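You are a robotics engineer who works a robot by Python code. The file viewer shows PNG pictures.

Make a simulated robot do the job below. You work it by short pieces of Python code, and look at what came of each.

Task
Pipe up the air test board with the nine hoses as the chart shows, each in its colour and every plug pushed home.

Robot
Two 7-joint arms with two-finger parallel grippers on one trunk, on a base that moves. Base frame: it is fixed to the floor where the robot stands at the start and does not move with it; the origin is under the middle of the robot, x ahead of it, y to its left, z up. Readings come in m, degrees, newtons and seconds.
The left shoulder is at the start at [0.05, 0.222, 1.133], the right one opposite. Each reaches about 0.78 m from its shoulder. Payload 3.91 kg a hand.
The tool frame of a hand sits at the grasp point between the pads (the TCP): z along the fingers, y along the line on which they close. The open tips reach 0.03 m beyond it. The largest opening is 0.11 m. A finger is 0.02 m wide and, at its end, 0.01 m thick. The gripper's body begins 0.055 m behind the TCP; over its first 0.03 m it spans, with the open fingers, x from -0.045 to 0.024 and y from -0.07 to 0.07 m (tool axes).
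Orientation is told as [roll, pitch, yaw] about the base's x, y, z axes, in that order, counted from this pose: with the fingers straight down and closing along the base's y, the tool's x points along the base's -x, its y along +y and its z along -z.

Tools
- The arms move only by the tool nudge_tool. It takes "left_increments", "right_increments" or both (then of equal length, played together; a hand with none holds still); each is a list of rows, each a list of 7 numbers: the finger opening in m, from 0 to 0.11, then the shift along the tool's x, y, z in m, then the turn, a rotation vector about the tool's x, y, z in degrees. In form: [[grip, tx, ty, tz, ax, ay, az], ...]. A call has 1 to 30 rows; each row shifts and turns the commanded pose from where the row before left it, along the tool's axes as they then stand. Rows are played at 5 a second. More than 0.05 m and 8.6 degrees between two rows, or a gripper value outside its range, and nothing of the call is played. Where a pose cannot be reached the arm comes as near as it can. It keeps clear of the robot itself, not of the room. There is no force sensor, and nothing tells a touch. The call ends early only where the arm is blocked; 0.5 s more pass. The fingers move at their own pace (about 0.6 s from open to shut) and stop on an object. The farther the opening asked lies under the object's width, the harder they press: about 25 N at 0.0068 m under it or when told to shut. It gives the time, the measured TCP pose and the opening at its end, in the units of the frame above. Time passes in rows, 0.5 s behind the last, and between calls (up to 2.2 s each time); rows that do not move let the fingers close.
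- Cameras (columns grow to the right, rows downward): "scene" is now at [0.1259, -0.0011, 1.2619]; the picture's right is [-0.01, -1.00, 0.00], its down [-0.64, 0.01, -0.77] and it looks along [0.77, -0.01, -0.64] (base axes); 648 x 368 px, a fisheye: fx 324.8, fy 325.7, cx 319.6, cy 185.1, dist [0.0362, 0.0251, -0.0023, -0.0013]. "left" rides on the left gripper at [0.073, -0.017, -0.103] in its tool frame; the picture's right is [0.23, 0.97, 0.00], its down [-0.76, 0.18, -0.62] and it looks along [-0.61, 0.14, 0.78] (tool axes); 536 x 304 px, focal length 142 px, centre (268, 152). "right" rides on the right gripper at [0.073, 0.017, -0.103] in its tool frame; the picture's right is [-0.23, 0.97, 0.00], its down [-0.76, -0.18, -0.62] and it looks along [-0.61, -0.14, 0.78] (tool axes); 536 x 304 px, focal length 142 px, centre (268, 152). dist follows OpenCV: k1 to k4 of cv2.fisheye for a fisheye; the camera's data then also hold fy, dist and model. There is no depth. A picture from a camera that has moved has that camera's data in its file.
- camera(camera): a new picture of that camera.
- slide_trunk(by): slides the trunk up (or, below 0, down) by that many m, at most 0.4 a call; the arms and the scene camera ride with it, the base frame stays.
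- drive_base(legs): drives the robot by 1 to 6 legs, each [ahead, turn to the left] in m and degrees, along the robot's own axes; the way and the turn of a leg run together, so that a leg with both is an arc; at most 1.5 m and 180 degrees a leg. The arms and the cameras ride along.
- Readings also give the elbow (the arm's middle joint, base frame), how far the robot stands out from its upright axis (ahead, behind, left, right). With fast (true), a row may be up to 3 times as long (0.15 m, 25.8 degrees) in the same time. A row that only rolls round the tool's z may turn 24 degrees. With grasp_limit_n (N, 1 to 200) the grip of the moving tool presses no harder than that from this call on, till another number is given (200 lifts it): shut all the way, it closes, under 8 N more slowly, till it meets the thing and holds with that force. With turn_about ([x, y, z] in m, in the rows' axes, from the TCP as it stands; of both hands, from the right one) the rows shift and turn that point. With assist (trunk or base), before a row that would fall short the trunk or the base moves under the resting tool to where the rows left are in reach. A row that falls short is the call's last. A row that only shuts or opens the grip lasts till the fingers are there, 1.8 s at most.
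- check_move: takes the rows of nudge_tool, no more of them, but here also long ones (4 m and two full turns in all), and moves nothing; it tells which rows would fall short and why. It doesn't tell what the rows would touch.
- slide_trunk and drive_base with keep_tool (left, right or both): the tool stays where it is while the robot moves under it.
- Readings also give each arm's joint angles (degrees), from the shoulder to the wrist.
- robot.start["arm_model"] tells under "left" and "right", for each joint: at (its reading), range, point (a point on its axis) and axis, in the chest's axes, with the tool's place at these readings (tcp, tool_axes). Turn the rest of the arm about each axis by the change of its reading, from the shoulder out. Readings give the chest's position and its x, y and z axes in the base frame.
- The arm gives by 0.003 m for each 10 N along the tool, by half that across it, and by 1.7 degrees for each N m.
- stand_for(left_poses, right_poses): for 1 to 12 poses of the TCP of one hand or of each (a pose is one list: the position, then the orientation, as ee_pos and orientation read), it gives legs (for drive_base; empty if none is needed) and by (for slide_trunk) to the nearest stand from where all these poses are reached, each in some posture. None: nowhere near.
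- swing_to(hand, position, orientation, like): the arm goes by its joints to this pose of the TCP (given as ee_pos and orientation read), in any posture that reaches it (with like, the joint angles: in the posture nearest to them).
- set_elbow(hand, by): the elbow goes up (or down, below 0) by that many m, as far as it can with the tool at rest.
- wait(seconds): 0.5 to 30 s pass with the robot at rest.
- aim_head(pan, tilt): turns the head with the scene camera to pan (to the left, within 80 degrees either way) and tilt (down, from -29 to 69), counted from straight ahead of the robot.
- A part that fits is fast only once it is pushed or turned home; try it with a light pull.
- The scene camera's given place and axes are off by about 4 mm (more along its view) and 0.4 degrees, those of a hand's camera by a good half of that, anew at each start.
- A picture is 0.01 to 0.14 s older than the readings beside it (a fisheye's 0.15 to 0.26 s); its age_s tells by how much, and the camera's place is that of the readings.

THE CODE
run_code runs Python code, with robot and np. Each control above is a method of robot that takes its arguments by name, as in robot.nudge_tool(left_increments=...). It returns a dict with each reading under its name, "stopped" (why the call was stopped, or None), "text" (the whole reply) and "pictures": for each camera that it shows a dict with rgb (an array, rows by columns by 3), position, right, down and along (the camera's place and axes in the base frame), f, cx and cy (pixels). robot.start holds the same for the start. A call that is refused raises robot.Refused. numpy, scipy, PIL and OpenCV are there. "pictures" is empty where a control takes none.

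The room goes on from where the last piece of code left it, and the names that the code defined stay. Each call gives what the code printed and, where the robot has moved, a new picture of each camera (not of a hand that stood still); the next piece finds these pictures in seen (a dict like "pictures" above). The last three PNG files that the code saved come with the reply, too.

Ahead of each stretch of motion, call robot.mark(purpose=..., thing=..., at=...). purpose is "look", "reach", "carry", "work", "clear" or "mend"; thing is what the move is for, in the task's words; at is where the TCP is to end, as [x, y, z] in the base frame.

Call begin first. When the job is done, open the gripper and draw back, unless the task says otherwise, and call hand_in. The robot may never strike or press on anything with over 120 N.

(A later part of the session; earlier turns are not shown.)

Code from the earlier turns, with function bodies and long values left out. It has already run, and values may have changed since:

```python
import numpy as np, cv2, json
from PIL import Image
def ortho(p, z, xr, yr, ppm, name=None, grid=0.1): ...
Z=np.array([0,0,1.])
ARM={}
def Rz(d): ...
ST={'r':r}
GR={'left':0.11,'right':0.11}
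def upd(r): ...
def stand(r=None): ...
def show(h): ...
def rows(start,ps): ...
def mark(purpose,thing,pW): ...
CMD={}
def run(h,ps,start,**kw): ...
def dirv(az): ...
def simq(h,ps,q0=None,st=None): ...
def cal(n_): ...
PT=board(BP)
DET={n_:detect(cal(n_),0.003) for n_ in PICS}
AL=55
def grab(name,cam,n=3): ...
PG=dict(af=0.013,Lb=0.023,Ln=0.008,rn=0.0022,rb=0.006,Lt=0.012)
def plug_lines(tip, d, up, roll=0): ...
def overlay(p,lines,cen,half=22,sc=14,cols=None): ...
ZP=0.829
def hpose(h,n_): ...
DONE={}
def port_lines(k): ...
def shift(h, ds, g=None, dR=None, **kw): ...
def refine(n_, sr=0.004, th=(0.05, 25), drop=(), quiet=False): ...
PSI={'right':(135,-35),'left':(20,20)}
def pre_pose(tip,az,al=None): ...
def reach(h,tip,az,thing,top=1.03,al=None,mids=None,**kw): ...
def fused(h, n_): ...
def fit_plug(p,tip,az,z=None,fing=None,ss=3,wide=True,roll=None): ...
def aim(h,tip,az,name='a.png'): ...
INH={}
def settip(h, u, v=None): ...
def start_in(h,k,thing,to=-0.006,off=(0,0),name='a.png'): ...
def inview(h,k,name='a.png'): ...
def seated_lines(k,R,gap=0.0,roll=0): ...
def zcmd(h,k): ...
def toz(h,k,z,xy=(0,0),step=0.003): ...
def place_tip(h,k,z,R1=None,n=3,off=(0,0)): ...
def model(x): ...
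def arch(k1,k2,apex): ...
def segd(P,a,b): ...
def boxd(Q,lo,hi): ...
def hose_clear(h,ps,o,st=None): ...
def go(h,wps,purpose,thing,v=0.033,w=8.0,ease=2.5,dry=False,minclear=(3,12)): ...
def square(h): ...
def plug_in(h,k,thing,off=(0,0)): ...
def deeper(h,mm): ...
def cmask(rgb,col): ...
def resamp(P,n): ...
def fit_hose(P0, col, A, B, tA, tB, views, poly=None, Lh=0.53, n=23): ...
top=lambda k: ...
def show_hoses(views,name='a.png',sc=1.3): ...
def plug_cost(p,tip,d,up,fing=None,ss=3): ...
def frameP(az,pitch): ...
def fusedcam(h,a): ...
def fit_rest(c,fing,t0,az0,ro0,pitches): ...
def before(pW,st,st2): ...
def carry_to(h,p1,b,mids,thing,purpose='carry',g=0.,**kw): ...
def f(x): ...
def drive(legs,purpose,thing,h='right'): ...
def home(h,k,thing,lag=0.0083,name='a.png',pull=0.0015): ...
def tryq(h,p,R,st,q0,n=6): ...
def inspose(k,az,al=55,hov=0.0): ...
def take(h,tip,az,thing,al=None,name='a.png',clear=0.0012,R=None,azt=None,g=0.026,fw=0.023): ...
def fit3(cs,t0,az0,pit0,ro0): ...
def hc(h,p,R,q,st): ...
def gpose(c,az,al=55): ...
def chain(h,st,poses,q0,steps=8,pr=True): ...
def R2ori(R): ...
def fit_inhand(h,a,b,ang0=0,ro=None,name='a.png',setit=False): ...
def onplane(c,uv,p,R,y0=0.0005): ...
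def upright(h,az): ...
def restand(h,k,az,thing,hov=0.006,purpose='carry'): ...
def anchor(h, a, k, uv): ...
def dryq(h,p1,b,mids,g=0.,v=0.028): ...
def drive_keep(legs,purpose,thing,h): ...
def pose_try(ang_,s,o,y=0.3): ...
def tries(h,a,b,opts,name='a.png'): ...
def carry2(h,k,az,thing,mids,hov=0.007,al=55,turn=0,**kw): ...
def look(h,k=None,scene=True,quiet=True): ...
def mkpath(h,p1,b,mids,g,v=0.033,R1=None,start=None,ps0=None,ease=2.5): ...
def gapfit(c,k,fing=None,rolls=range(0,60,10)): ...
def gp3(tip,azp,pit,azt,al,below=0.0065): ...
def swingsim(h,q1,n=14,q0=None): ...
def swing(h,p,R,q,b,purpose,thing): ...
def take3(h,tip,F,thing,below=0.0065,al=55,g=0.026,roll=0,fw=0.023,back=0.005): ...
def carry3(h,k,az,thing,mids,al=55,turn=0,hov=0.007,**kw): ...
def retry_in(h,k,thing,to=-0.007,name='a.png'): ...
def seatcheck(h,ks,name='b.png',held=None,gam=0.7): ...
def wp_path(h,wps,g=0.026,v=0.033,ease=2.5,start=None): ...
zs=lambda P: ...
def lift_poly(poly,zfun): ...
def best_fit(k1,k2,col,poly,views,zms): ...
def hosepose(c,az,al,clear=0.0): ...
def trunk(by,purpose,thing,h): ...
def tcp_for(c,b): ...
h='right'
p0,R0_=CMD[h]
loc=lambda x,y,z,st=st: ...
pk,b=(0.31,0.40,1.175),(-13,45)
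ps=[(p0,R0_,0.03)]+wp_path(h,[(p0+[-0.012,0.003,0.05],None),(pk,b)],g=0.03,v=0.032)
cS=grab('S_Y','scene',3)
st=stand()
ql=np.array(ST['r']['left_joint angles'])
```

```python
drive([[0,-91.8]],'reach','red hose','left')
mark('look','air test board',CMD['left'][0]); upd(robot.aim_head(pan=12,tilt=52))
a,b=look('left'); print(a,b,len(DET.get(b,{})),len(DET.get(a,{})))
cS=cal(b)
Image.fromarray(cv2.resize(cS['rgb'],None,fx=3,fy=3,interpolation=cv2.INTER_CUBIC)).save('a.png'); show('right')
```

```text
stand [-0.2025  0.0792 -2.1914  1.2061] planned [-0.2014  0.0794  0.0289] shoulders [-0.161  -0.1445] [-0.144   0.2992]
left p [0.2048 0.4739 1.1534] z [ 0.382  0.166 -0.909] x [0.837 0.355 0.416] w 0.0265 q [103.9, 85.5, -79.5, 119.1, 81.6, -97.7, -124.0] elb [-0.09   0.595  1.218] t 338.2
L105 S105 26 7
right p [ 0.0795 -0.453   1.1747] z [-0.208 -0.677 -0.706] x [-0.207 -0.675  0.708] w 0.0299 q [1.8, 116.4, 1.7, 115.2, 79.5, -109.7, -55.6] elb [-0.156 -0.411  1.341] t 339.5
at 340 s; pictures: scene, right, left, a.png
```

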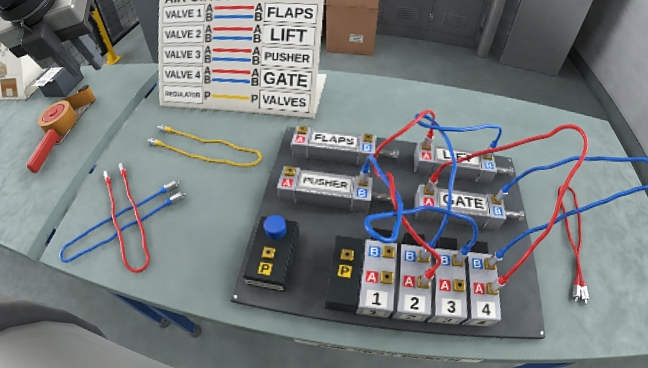

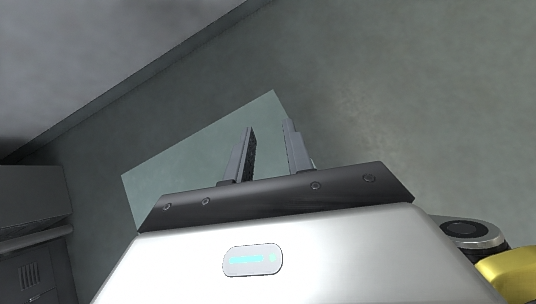

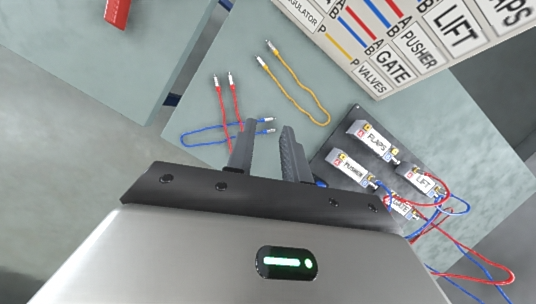

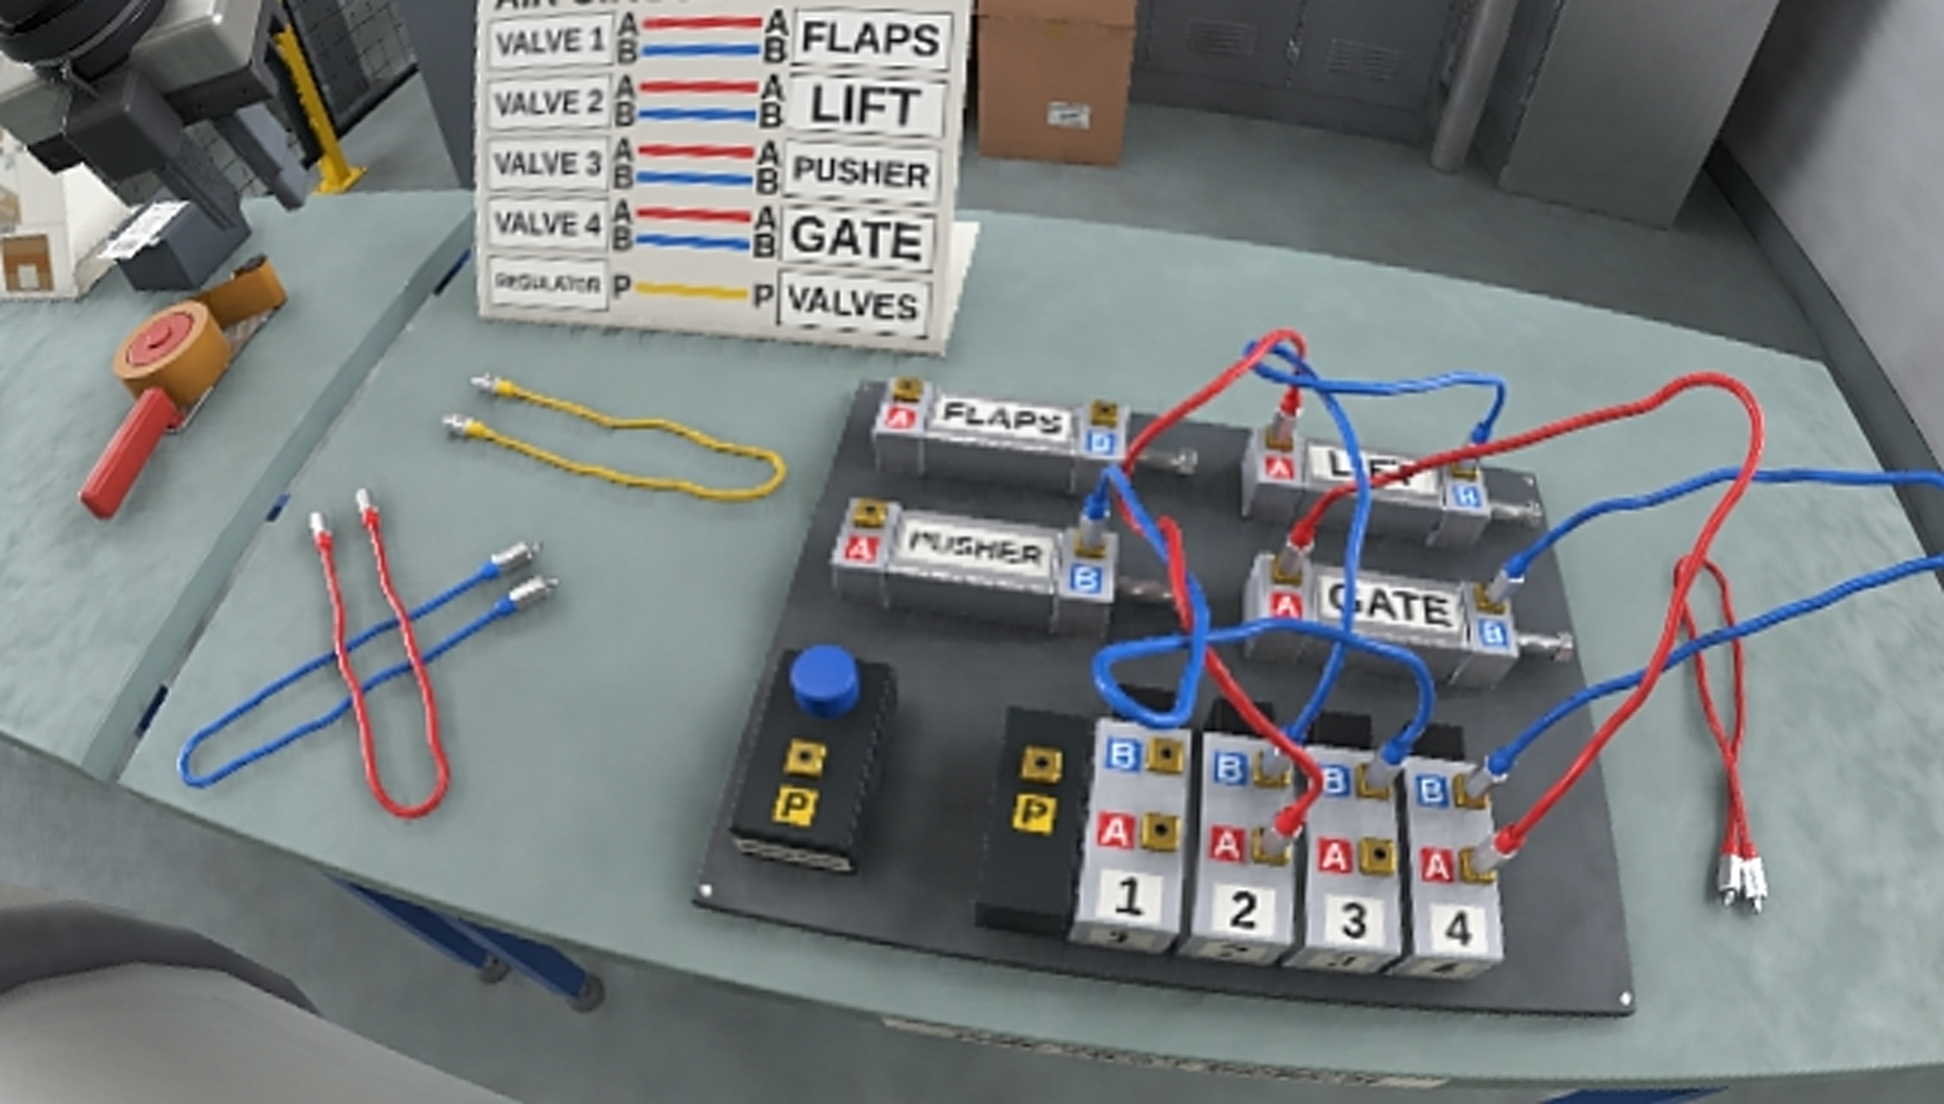

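```python
cS=cal('S105'); cY=cal('S_Y')
P_={'RlR':((0.258,0.605),47),'RlL':((0.228,0.635),44),'BlR':((0.21,0.43),-43),'BlL':((0.236,0.455),-45),'Y1':((0.347,0.565),80),'Y2':((0.396,0.563),81)}
PL={}; ims=[]
for k,(c,az) in P_.items():
    t0=np.r_[c,ZP]+0.02*dirv(az); row=[]
    for v in (cS,cY):
        t,a_,co,ro=fit_plug(v,t0,az); print(k,t.round(4),round(a_,1),co,round(ro)); row.append(overlay(v,plug_lines(t,dirv(a_),Z,-ro),t-0.025*dirv(a_),16,9)); PL.setdefault(k,[]).append((t,a_))
    ims.append(np.vstack(row))
Image.fromarray(np.hstack(ims)).save('a.png')
```

```text
RlR [0.2746 0.615  0.829 ] 44.7 10.28 1
RlR [0.2727 0.6192 0.829 ] 46.7 9.44 4
RlL [0.2462 0.6436 0.829 ] 44.9 10.76 -1
RlL [0.2451 0.6467 0.829 ] 44.6 10.23 2
BlR [0.2237 0.4133 0.829 ] -44.5 9.84 2
BlR [0.2213 0.4147 0.829 ] -45.2 9.36 -3
BlL [0.2485 0.4384 0.829 ] -45.1 9.37 0
BlL [0.2439 0.4378 0.829 ] -49.9 8.98 -11
Y1 [0.352  0.5814 0.829 ] 81.0 9.35 1
Y1 [0.349 0.582 0.829] 80.2 9.06 11
Y2 [0.3992 0.578  0.829 ] 80.3 9.29 32
Y2 [0.3982 0.5796 0.829 ] 78.6 8.68 -2
at 340 s; pictures: a.png
```

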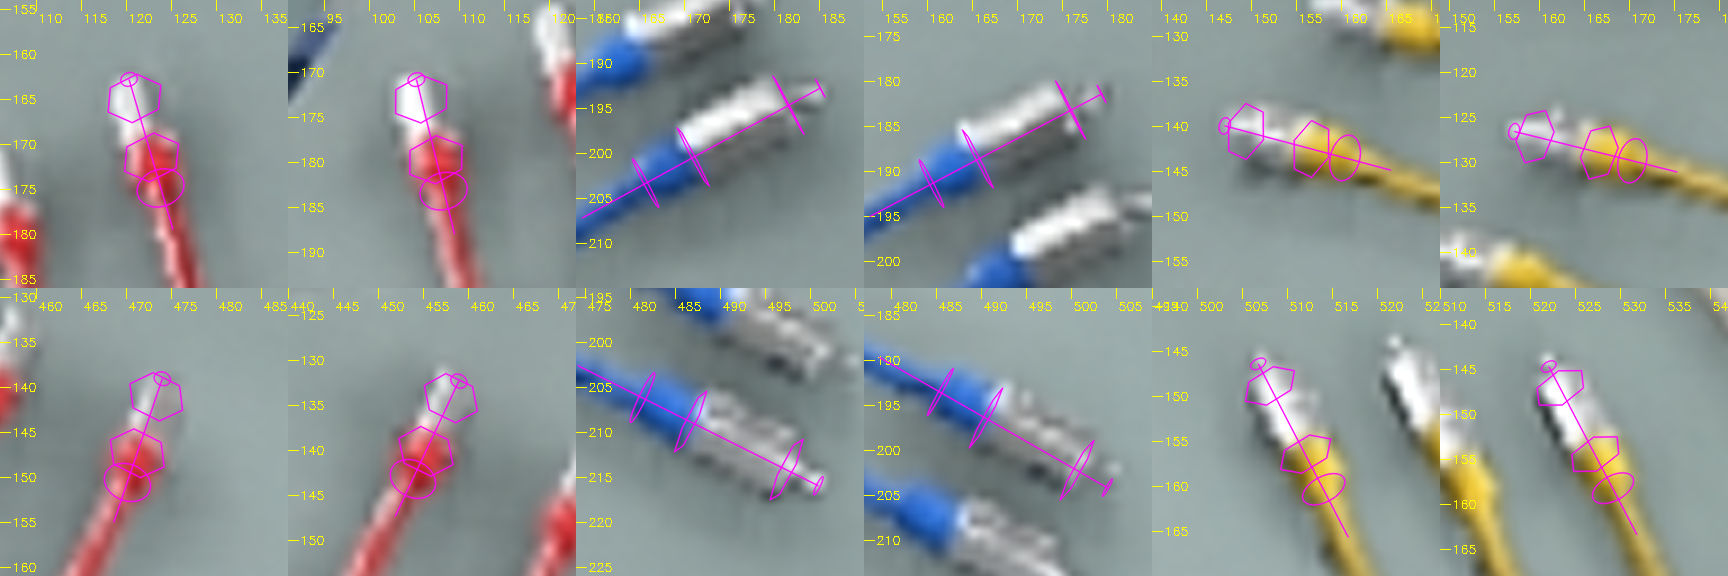

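```python
h='left'; print(PSI[h],AL,GR)
tip=np.array([0.2737,0.617,ZP]); az=45.5; p1,_=pre_pose(tip,az); p0=CMD[h][0]
if reach(h,tip,az,'red hose plug',mids=[(p0+(p1-p0)*[0.7,0.7,0.55],0.7)]):
    tip,az=aim(h,tip,az)
```

```text
(np.float64(23.209535970602047), 25) 55 {'left': 0.026, 'right': 0.03}
rows 12 clear [39 59] [11 11] sim end [  66.   80. -108.  109.    6.  -66.  -61.] max err 0.0002
to hoses: hand [348, 345, 332, 331, 324, 324] arm [319, 319, 319, 319, 319, 319]
>> left joints allow a turn about the tool's z of: [120.0, -240.0]
rows 12 err mm [-1.7 -0.4 -0. ] deg [-0.21  0.21 -0.05]
left p [0.2254 0.5692 0.8866] z [ 0.573  0.582 -0.578] x [0.405 0.412 0.816] w 0.0265 q [71.8, 80.0, -113.7, 109.7, 6.6, -65.9, -60.1] elb [-0.068  0.586  1.178] t 342.4
no marks
spread [[1.3, -1.0, -0.5], [0.5, -0.1, 0.3]]
plug [0.2766 0.6165 0.829 ] 42.5 9.46 roll -8 moved [ 2.9 -0.5  0. ] -3.0
at 342 s; pictures: scene, left, a.png
```

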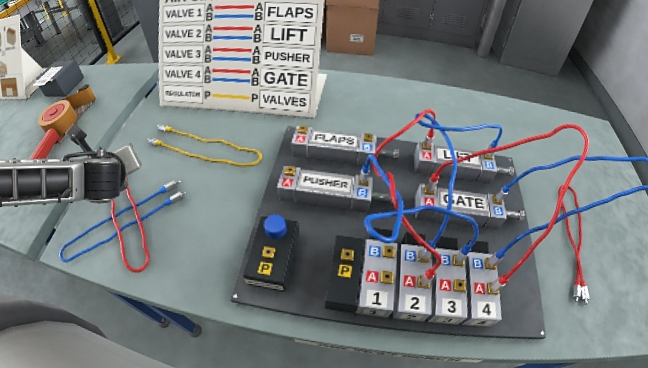

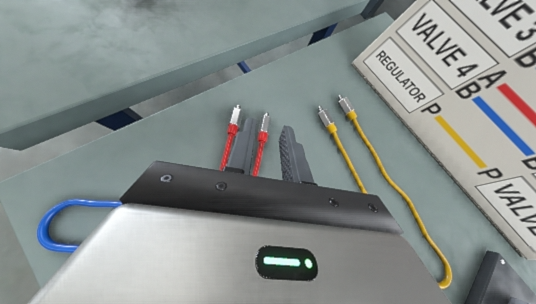

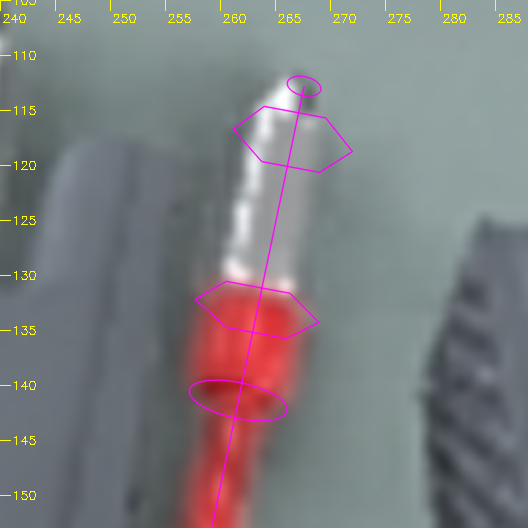

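```python
take(h,np.array([0.2760,0.6171,ZP]),44.3,'red hose plug',clear=0.0005)
```

```text
>> left joints allow a turn about the tool's z of: [130.0, -240.0]
rows 8 err mm [ 0.4 -0.8  0.2] deg [ 0.43 -0.28  0.11]
left p [0.2465 0.5871 0.8486] z [ 0.588  0.578 -0.566] x [0.406 0.395 0.824] w 0.0144 q [67.5, 74.0, -114.2, 98.1, 3.9, -59.7, -55.4] elb [-0.044  0.579  1.157] t 344.4
no marks
spread [[0.9, 1.9, 0.4], [-0.3, 1.1, 0.4]] corner above table mm 1.1
in hand [ 7.   0.4 45.2] [0.567 0.008 0.824] roll 5 8.53 px [268.7 117.2]
at 344 s; pictures: scene, left, a.png
```

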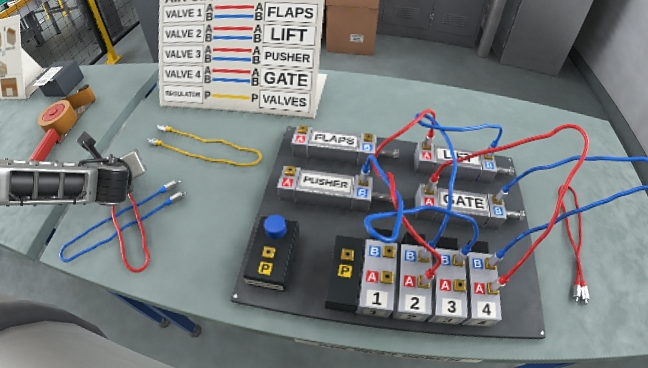

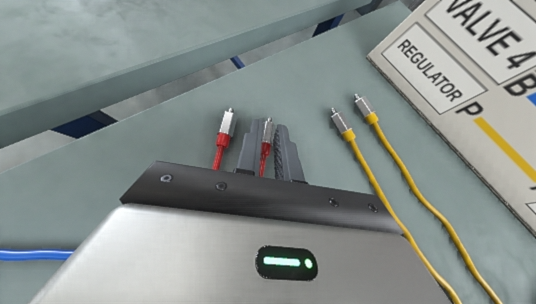

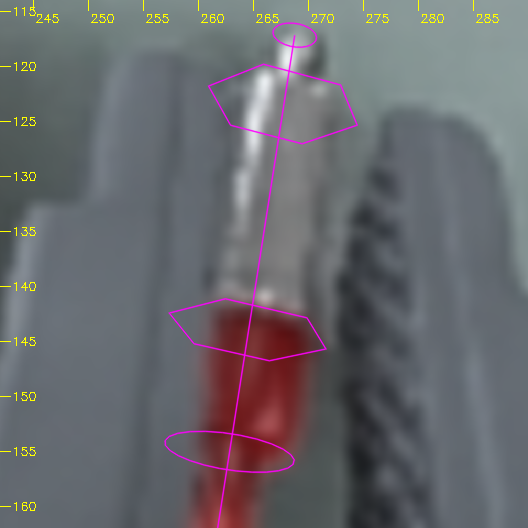

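```python
square(h)
p0=CMD[h][0]
mids=[(p0+[0.003,-0.005,0.05],0.06),((0.30,0.47,1.0),0.45),((0.372,0.27,0.985),0.93)]
carry2(h,'FA',-85,'red hose plug',mids,dry=True)
```

```text
end [0.3809 0.226  0.9283]
[[67, 75, -112, 99, 5, -59, -57], [76, 82, -102, 107, 32, -63, -76], [86, 73, -92, 101, 64, -77, -81], [86, 59, -89, 86, 87, -78, -75], [83, 46, -86, 71, 104, -74, -68], [76, 36, -86, 60, 113, -66, -68], [75, 34, -86, 58, 115, -64, -69]]
rows 23 clear [ 5 25] [0 0] sim end [ 75.  34. -86.  58. 115. -64. -69.] max err 0.0002
to hoses: hand [348, 347, 348, 352, 357, 340, 316, 276, 228, 184, 157, 151] arm [319, 319, 319, 319, 319, 319, 319, 319, 315, 307, 284, 273]
NOT RUN: every row is in reach
at 344 s; pictures: scene
```

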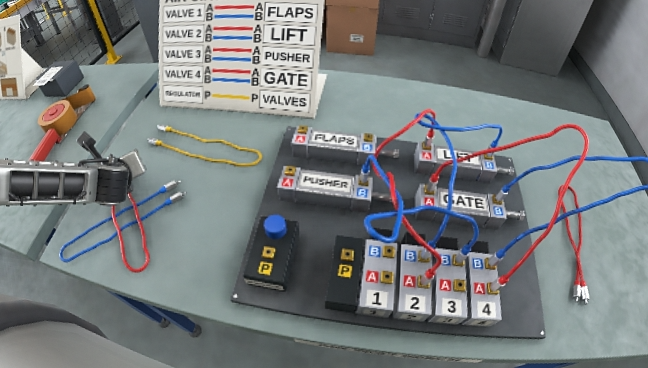

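```python
carry2(h,'FA',-85,'red hose plug',mids)
```

```text
end [0.3809 0.226  0.9283]
rows 23 clear [ 5 25] [0 0] sim end [ 75.  34. -86.  58. 115. -64. -69.] max err 0.0002
to hoses: hand [348, 347, 348, 352, 357, 340, 316, 276, 228, 184, 157, 151] arm [319, 319, 319, 319, 319, 319, 319, 319, 315, 307, 284, 273]
>> left joints allow a turn about the tool's z of: [100.0, -250.0]
rows 23 err mm [ 2.8  0.4 -0.8] deg [ 0.21 -0.53  0.03]
left p [0.3837 0.2263 0.9275] z [ 0.055 -0.562 -0.825] x [-0.068  0.822 -0.565] w 0.0144 q [72.0, 33.8, -80.8, 57.6, 110.0, -65.5, -68.9] elb [0.11  0.44  1.132] t 349.4
marks ['h1A', 'l1A', 'hPA', 'lPA', 'lPB', 'lFA', 'hVP']
tip-hole mm [2.4 0.3 5.7] axis [ 0.008  0.001 -1.   ] hole px resid None
at 349 s; pictures: scene, left, a.png
```

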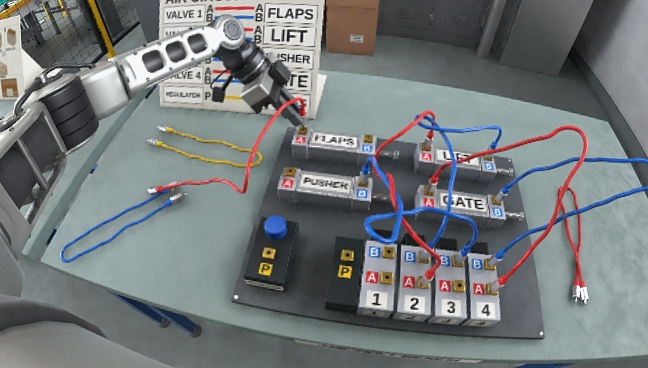

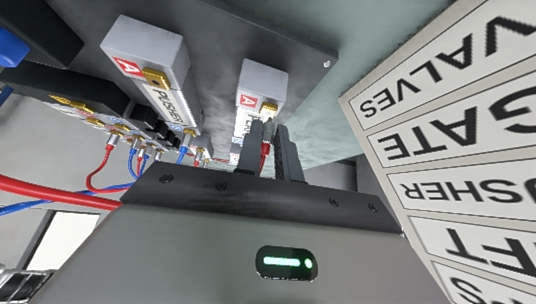

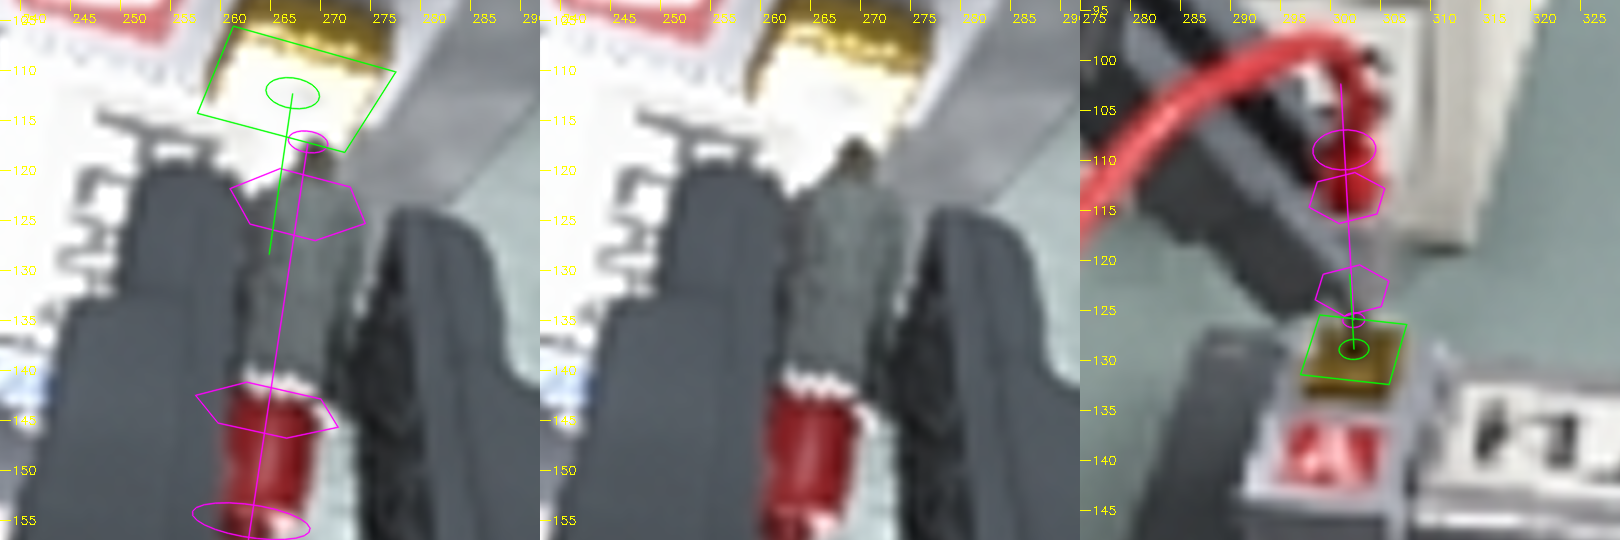

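```python
plug_in(h,'FA','red hose')
```

```text
correct [2.4 0.3 5.7]
>> left joints allow a turn about the tool's z of: [100.0, -250.0]
rows 6 err mm [-0.3  0.7  6.1] deg [-0.24 -0.1   0.21]
left p [0.3803 0.2266 0.9199] z [ 0.056 -0.568 -0.821] x [-0.068  0.818 -0.571] w 0.0144 q [70.9, 34.0, -80.5, 57.9, 109.8, -64.7, -69.3] elb [0.107 0.441 1.128] t 350.8
tip-hole [-1.   0.7 -1.6] lag [-1.1  0.8  5.8]
DID NOT ENTER
at 351 s; pictures: scene, left, a.png
```

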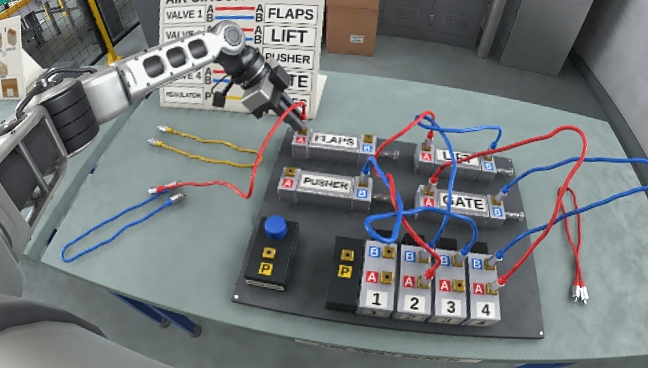

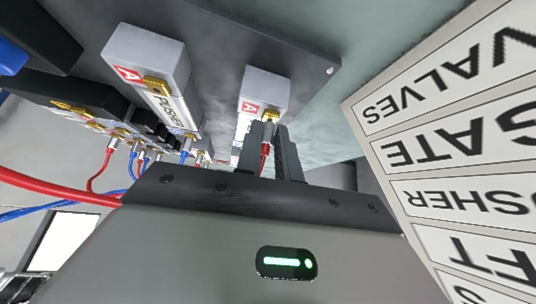

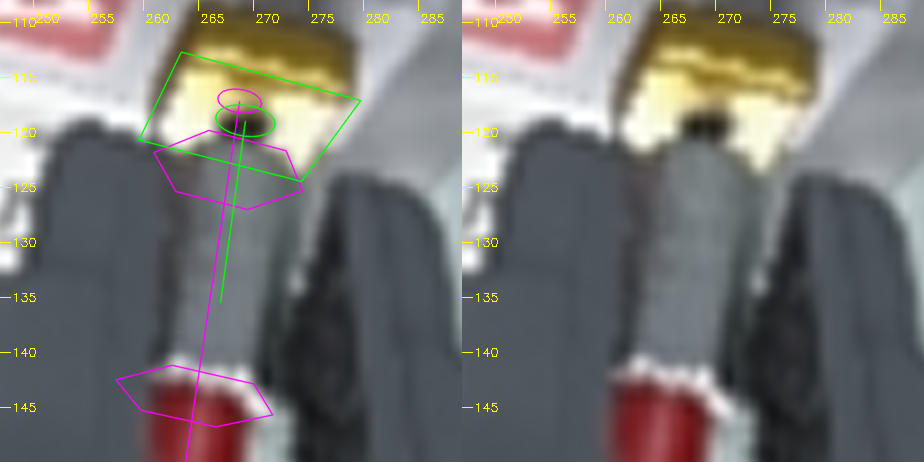

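```python
k='FA'; grab('Sx','scene',8); refine('Sx',0.003,(0.13,15),drop=('hFA',),quiet=True); c=cal('Sx')
grab('Lx','left',6); refine('Lx',0.006,(0.09,15),drop=('hFA',),quiet=False); p,R=hpose(h,'Lx'); I=INH[h]; print((p+R@I['tip']-PT['hFA'])*1e3)
L=plug_lines(p+R@I['tip'],R@I['d'],R@I['up'],-I['roll'])+port_lines(k); cols=[(255,0,255)]*5+[(0,255,0)]*3; cen=PT['h'+k]+[0,0,0.012]
c2=dict(c); c2['rgb']=np.clip(255*(c['rgb']/255.)**0.7*1.1,0,255).astype(np.uint8)
Image.fromarray(np.hstack([overlay(c2,L,cen,17,16,cols),overlay(c2,[],cen,17,16),overlay(cal('Lx'),[],cen-[0,0,0.008],17,16)])).save('a.png')
```

```text
Lx [-1.1 -0.7 -0.7] [ 0.02 -0.17  0.01] {'h1A': [-0.3, 0.1], 'l1A': [0.0, -0.1], 'hPA': [-0.2, -0.6], 'lPA': [0.4, 0.2], 'lFA': [-0.0, 0.0], 'hVP': [-0.2, -0.5], 'lVP': [1.8, 0.3]}
[-0.8341  0.4765 -1.8509]
at 351 s; pictures: a.png
```

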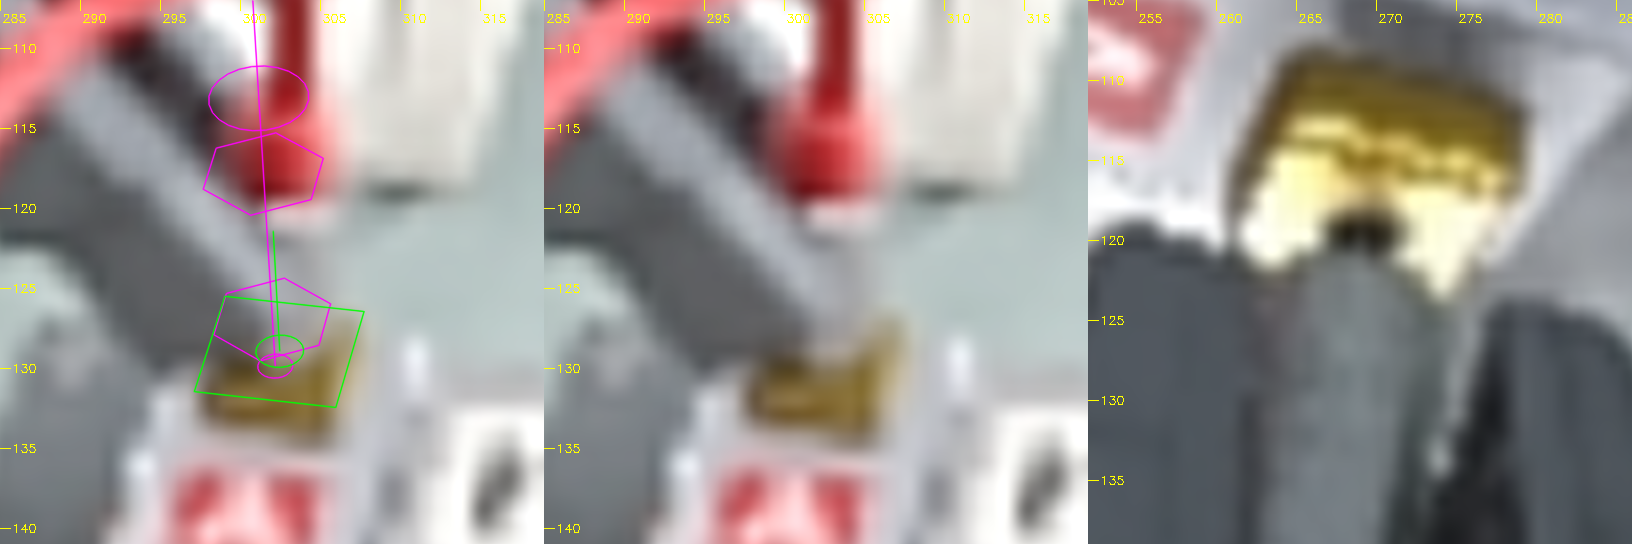

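```python
home(h,'FA','red hose',name='a.png'); seatcheck(h,['FA'],'b.png')
```

```text
>> left joints allow a turn about the tool's z of: [100.0, -250.0]
rows 9 err mm [ 0.5  1.6 -0.2] deg [0.03 0.25 0.39]
left p [0.3811 0.2276 0.9146] z [ 0.053 -0.564 -0.824] x [-0.074  0.821 -0.566] w 0.0142 q [72.2, 34.0, -83.2, 57.7, 111.8, -63.9, -69.5] elb [0.108 0.443 1.129] t 352.8
tip-hole [-0.4  0.8 -7.2] lag [-0.2  0.7 -0.7]
FA roll 10 gap 1 [26.2 25.  24.  22.9 22.1 22.3 22.8]
4 marks
at 353 s; pictures: scene, left, a.png, b.png
```

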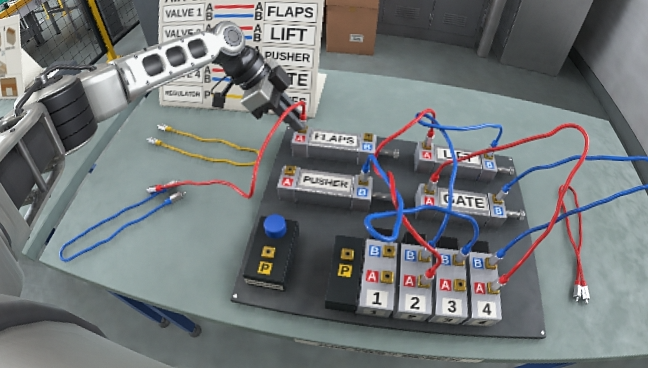

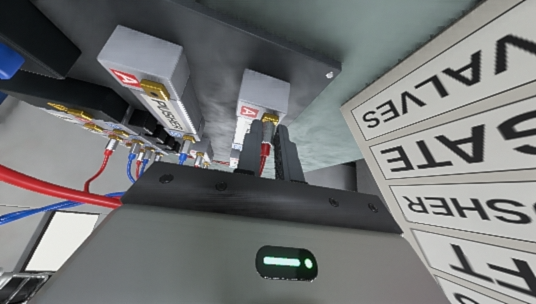

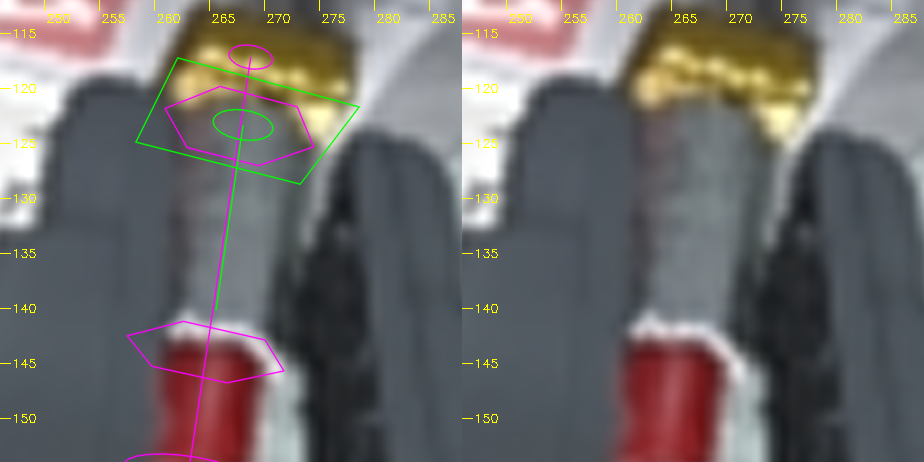

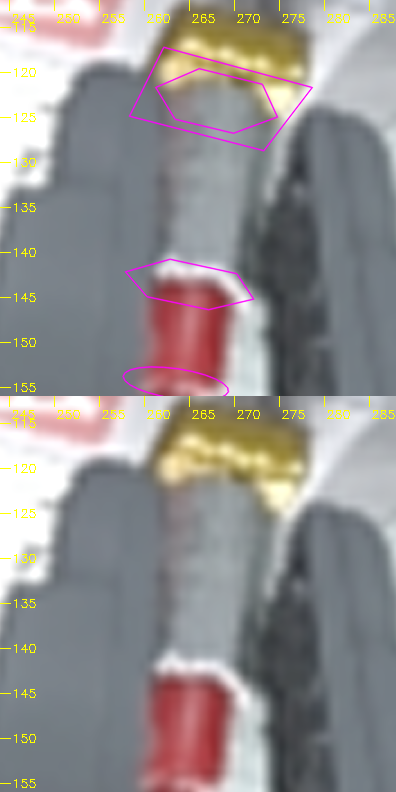

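```python
grab('Sx','scene',10); refine('Sx',0.003,(0.13,15),drop=('hFA',),quiet=True); c=cal('Sx'); c2=dict(c); c2['rgb']=np.clip(255*(c['rgb']/255.)**0.75*1.05,0,255).astype(np.uint8); ims=[]
p,R=hpose(h,'X')
for k in('FA','LA','PB','GA'):
    ro,g=gapfit(c,k,(p,R,0.0142) if k=='FA' else None); print(k,ro,g)
    up=c['position']-PT['h'+k]; up[2]=0; up/=np.linalg.norm(up); L=plug_lines(PT['h'+k]+[0,0,-PG['Ln']],-Z,up,-ro)[1:4]+port_lines(k)[:1]
    ims.append(np.vstack([overlay(c2,L,PT['h'+k]+[0,0,0.013],16,13),overlay(c2,[],PT['h'+k]+[0,0,0.013],16,13)]))
Image.fromarray(np.hstack(ims)).save('a.png'); print(PG)
```

```text
FA 40 [(-1, np.float64(21.56)), (-0.5, np.float64(21.65)), (0, np.float64(21.64)), (0.5, np.float64(21.57)), (1, np.float64(21.49)), (1.5, np.float64(21.48)), (2, np.float64(21.45))]
LA 40 [(-1, np.float64(25.95)), (-0.5, np.float64(26.01)), (0, np.float64(26.01)), (0.5, np.float64(26.11)), (1, np.float64(26.19)), (1.5, np.float64(26.22)), (2, np.float64(26.23))]
PB 20 [(-1, np.float64(20.45)), (-0.5, np.float64(20.4)), (0, np.float64(20.38)), (0.5, np.float64(20.45)), (1, np.float64(20.52)), (1.5, np.float64(20.62)), (2, np.float64(20.76))]
GA 20 [(-1, np.float64(19.22)), (-0.5, np.float64(18.97)), (0, np.float64(18.93)), (0.5, np.float64(18.88)), (1, np.float64(18.8)), (1.5, np.float64(18.89)), (2, np.float64(19.0))]
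{'af': 0.0133, 'Lb': 0.024, 'Ln': 0.008, 'rn': 0.0022, 'rb': 0.006, 'Lt': 0.012}
at 353 s; pictures: a.png
```

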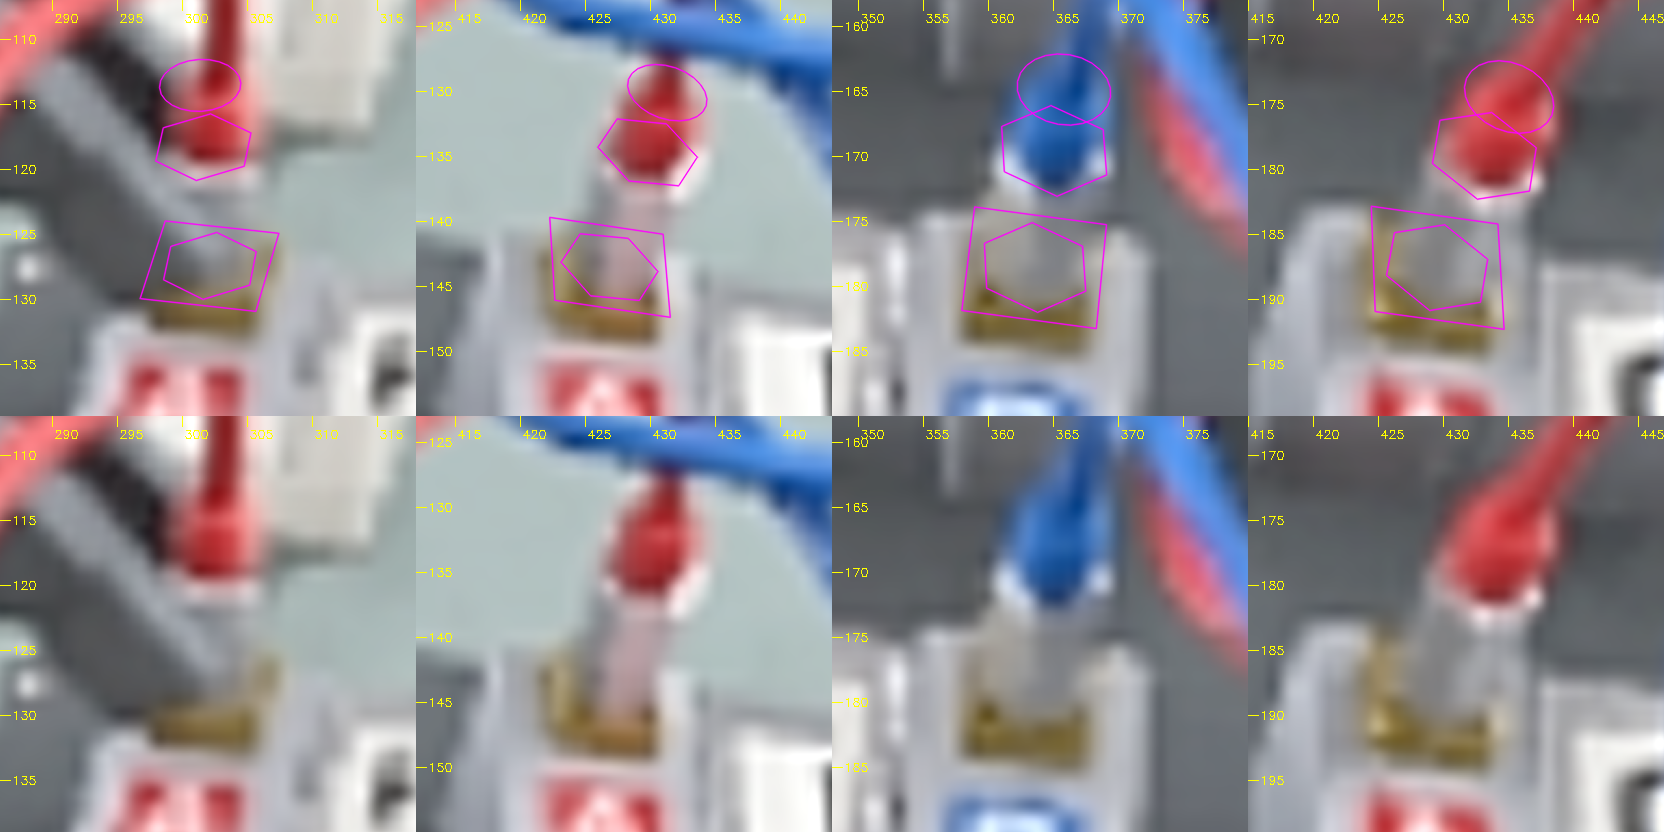

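```python
z0=zcmd(h,'FA'); dz=-0.0172-z0
mark('work','red hose plug home in FLAPS A',CMD[h][0]+[0,0,-0.001])
shift(h,[[0,0,dz*f] for f in(0.35,0.7,0.92,1,1)]); inview(h,'FA','a.png'); seatcheck(h,['FA'],'b.png')
```

```text
>> left joints allow a turn about the tool's z of: [100.0, -250.0]
rows 5 err mm [ 0.4  1.9 10.2] deg [-0.74 -0.14  0.21]
left p [0.381  0.2278 0.9143] z [ 0.057 -0.575 -0.816] x [-0.068  0.813 -0.578] w 0.0142 q [71.6, 34.0, -82.6, 57.3, 112.1, -63.6, -70.5] elb [0.107 0.44  1.128] t 353.9
tip-hole [-0.4  1.2 -6.6] lag [-0.6  1.6 10.3]
FA roll 10 gap 1.5 [26.5 25.3 24.4 23.2 22.6 22.3 22.7]
3 marks
at 354 s; pictures: scene, a.png, b.png
```

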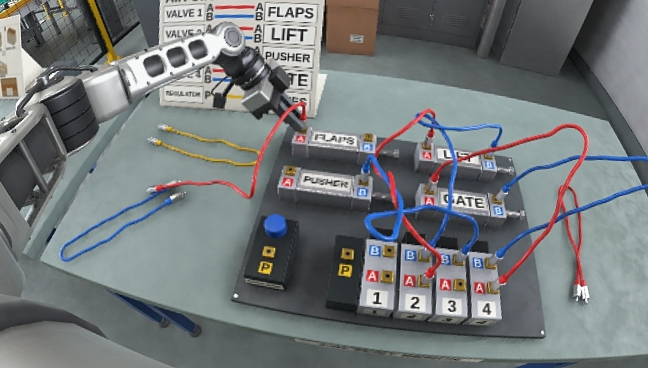

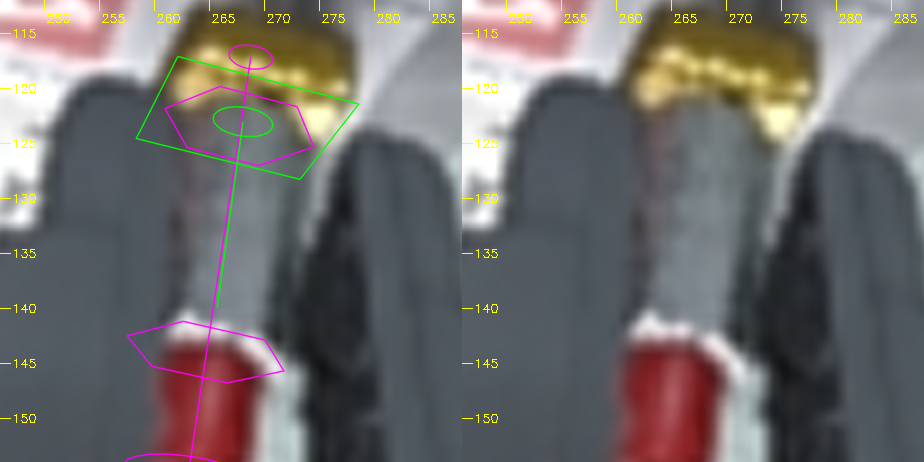

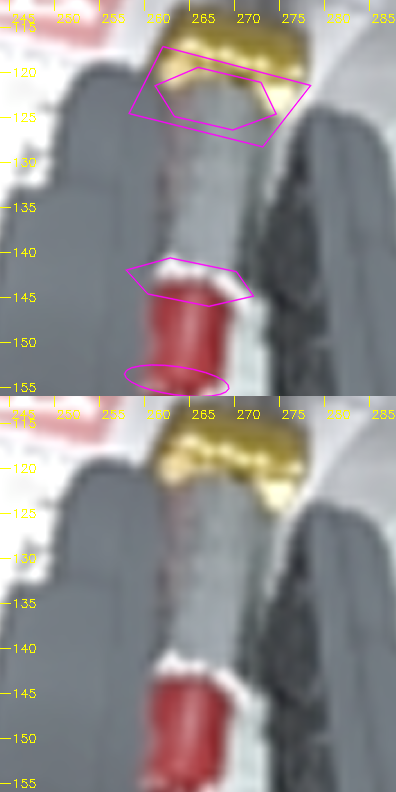

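```python
p,R=CMD[h]; p1=p+[0,0.001,0.0102]; e=p1-0.035*R[:,2]+[0,0,0.03]; mark('clear','plug in port FLAPS A',e)
ps=[(p+(p1-p)*t,R,0.) for t in(0.4,0.8,1)]+[(p1,R,0.026)]+[(p1+(e-p1)*t,R,0.026) for t in(0.12,0.4,0.75,1.0)]; DONE['FA']=True
run(h,ps,(p,R)); a,b=look(h); CMD[h]=fused(h,a)[:2]; print(a,b)
cS=cal(b); ortho(cS,ZP+0.002,(0.0,0.46),(0.2,0.68),2000,'a.png'); seatcheck(h,['FA'],'b.png')
```

```text
>> left joints allow a turn about the tool's z of: [100.0, -250.0]
rows 8 err mm [-1.2 -0.1  0.1] deg [0.44 0.12 0.3 ]
left p [0.3776 0.2466 0.9732] z [ 0.054 -0.558 -0.828] x [-0.071  0.825 -0.561] w 0.0261 q [77.7, 39.3, -82.5, 64.1, 112.2, -68.8, -65.2] elb [0.103 0.465 1.155] t 356.2
L112 S112
FA roll 10 gap 1.5 [27.2 26.6 26.1 25.8 25.4 25.4 25.6]
7 marks
at 356 s; pictures: scene, left, a.png, b.png
```

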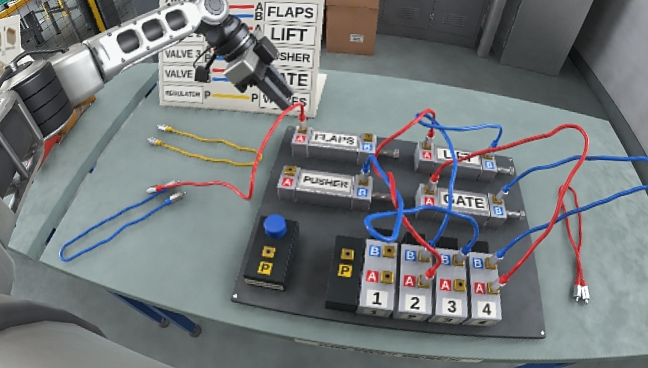

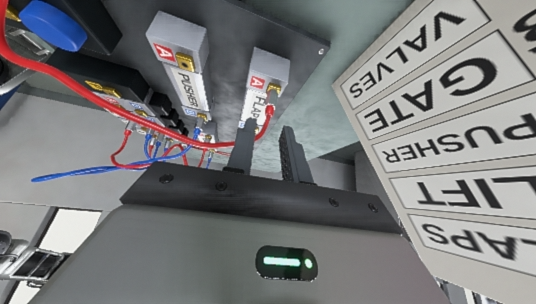

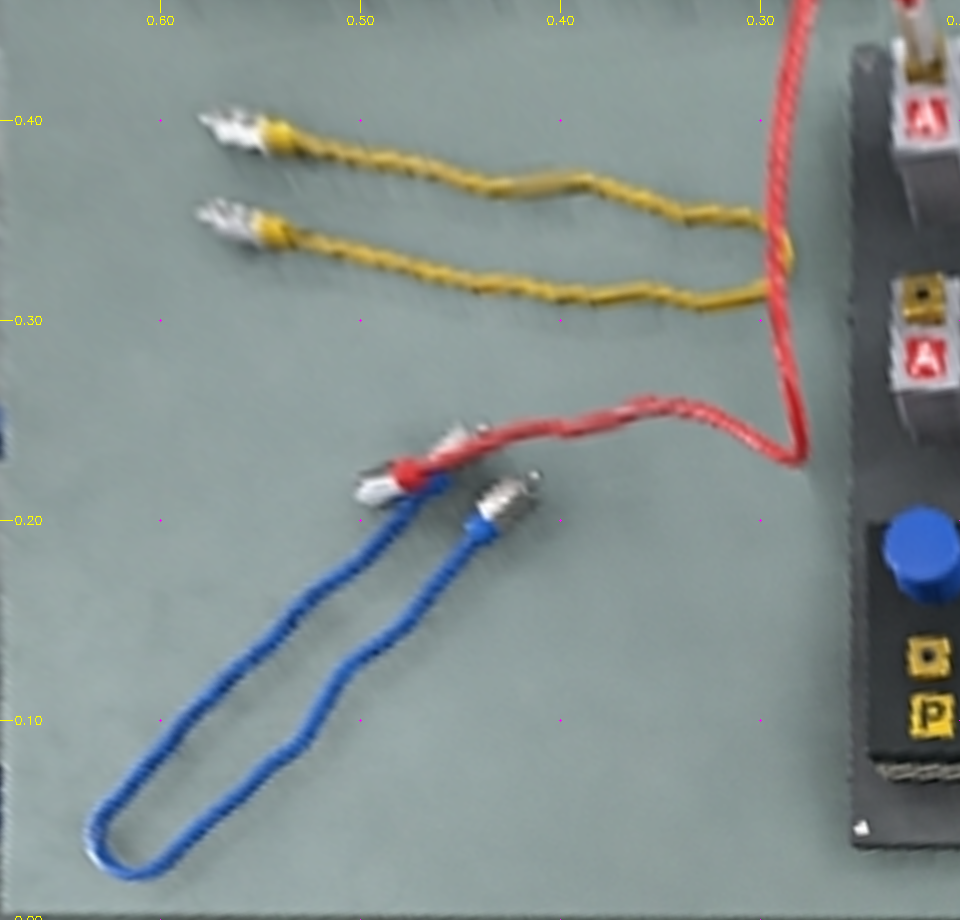

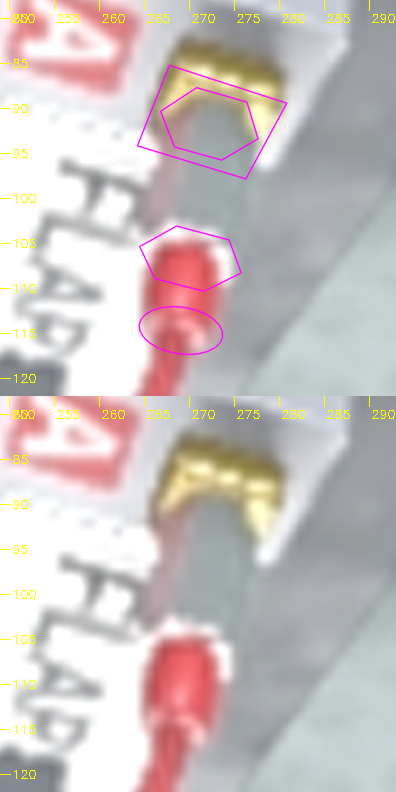

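```python
grab('Sx','scene',10); refine('Sx',0.003,(0.13,15),quiet=True); c=cal('Sx'); c2=dict(c); c2['rgb']=np.clip(255*(c['rgb']/255.)**0.75*1.05,0,255).astype(np.uint8); ims=[]
for k in('FA','LA','PB'):
    ro,g=gapfit(c,k,None); print(k,ro,[float(x[1]) for x in g])
    up=c['position']-PT['h'+k]; up[2]=0; up/=np.linalg.norm(up); L=plug_lines(PT['h'+k]+[0,0,-PG['Ln']],-Z,up,-ro)[1:4]+port_lines(k)[:1]
    ims.append(np.vstack([overlay(c2,L,PT['h'+k]+[0,0,0.013],16,13),overlay(c2,[],PT['h'+k]+[0,0,0.013],16,13)]))
t,a_,co,ro=fit_plug(c,np.array([0.2237,0.4133,ZP]),-44.5,wide=False); print(t,a_,co,ro)
ims.append(np.vstack([overlay(c,plug_lines(t,dirv(a_),Z,-ro),t-0.035*dirv(a_),26,8),overlay(c,[],t-0.035*dirv(a_),26,8)]))
Image.fromarray(np.hstack(ims)).save('a.png')
Image.fromarray(cv2.resize(c['rgb'][80:280,120:340],None,fx=5,fy=5,interpolation=cv2.INTER_CUBIC)).save('b.png')
```

```text
FA 40 [21.19, 21.16, 21.02, 20.77, 20.8, 20.86, 20.85]
LA 50 [25.01, 24.91, 24.92, 25.06, 25.17, 25.26, 25.27]
PB 0 [19.8, 19.82, 19.74, 19.72, 19.78, 19.87, 20.01]
[0.2234 0.4133 0.829 ] -45.04599093945646 10.38 0.7272619804562921
at 356 s; pictures: a.png, b.png
```

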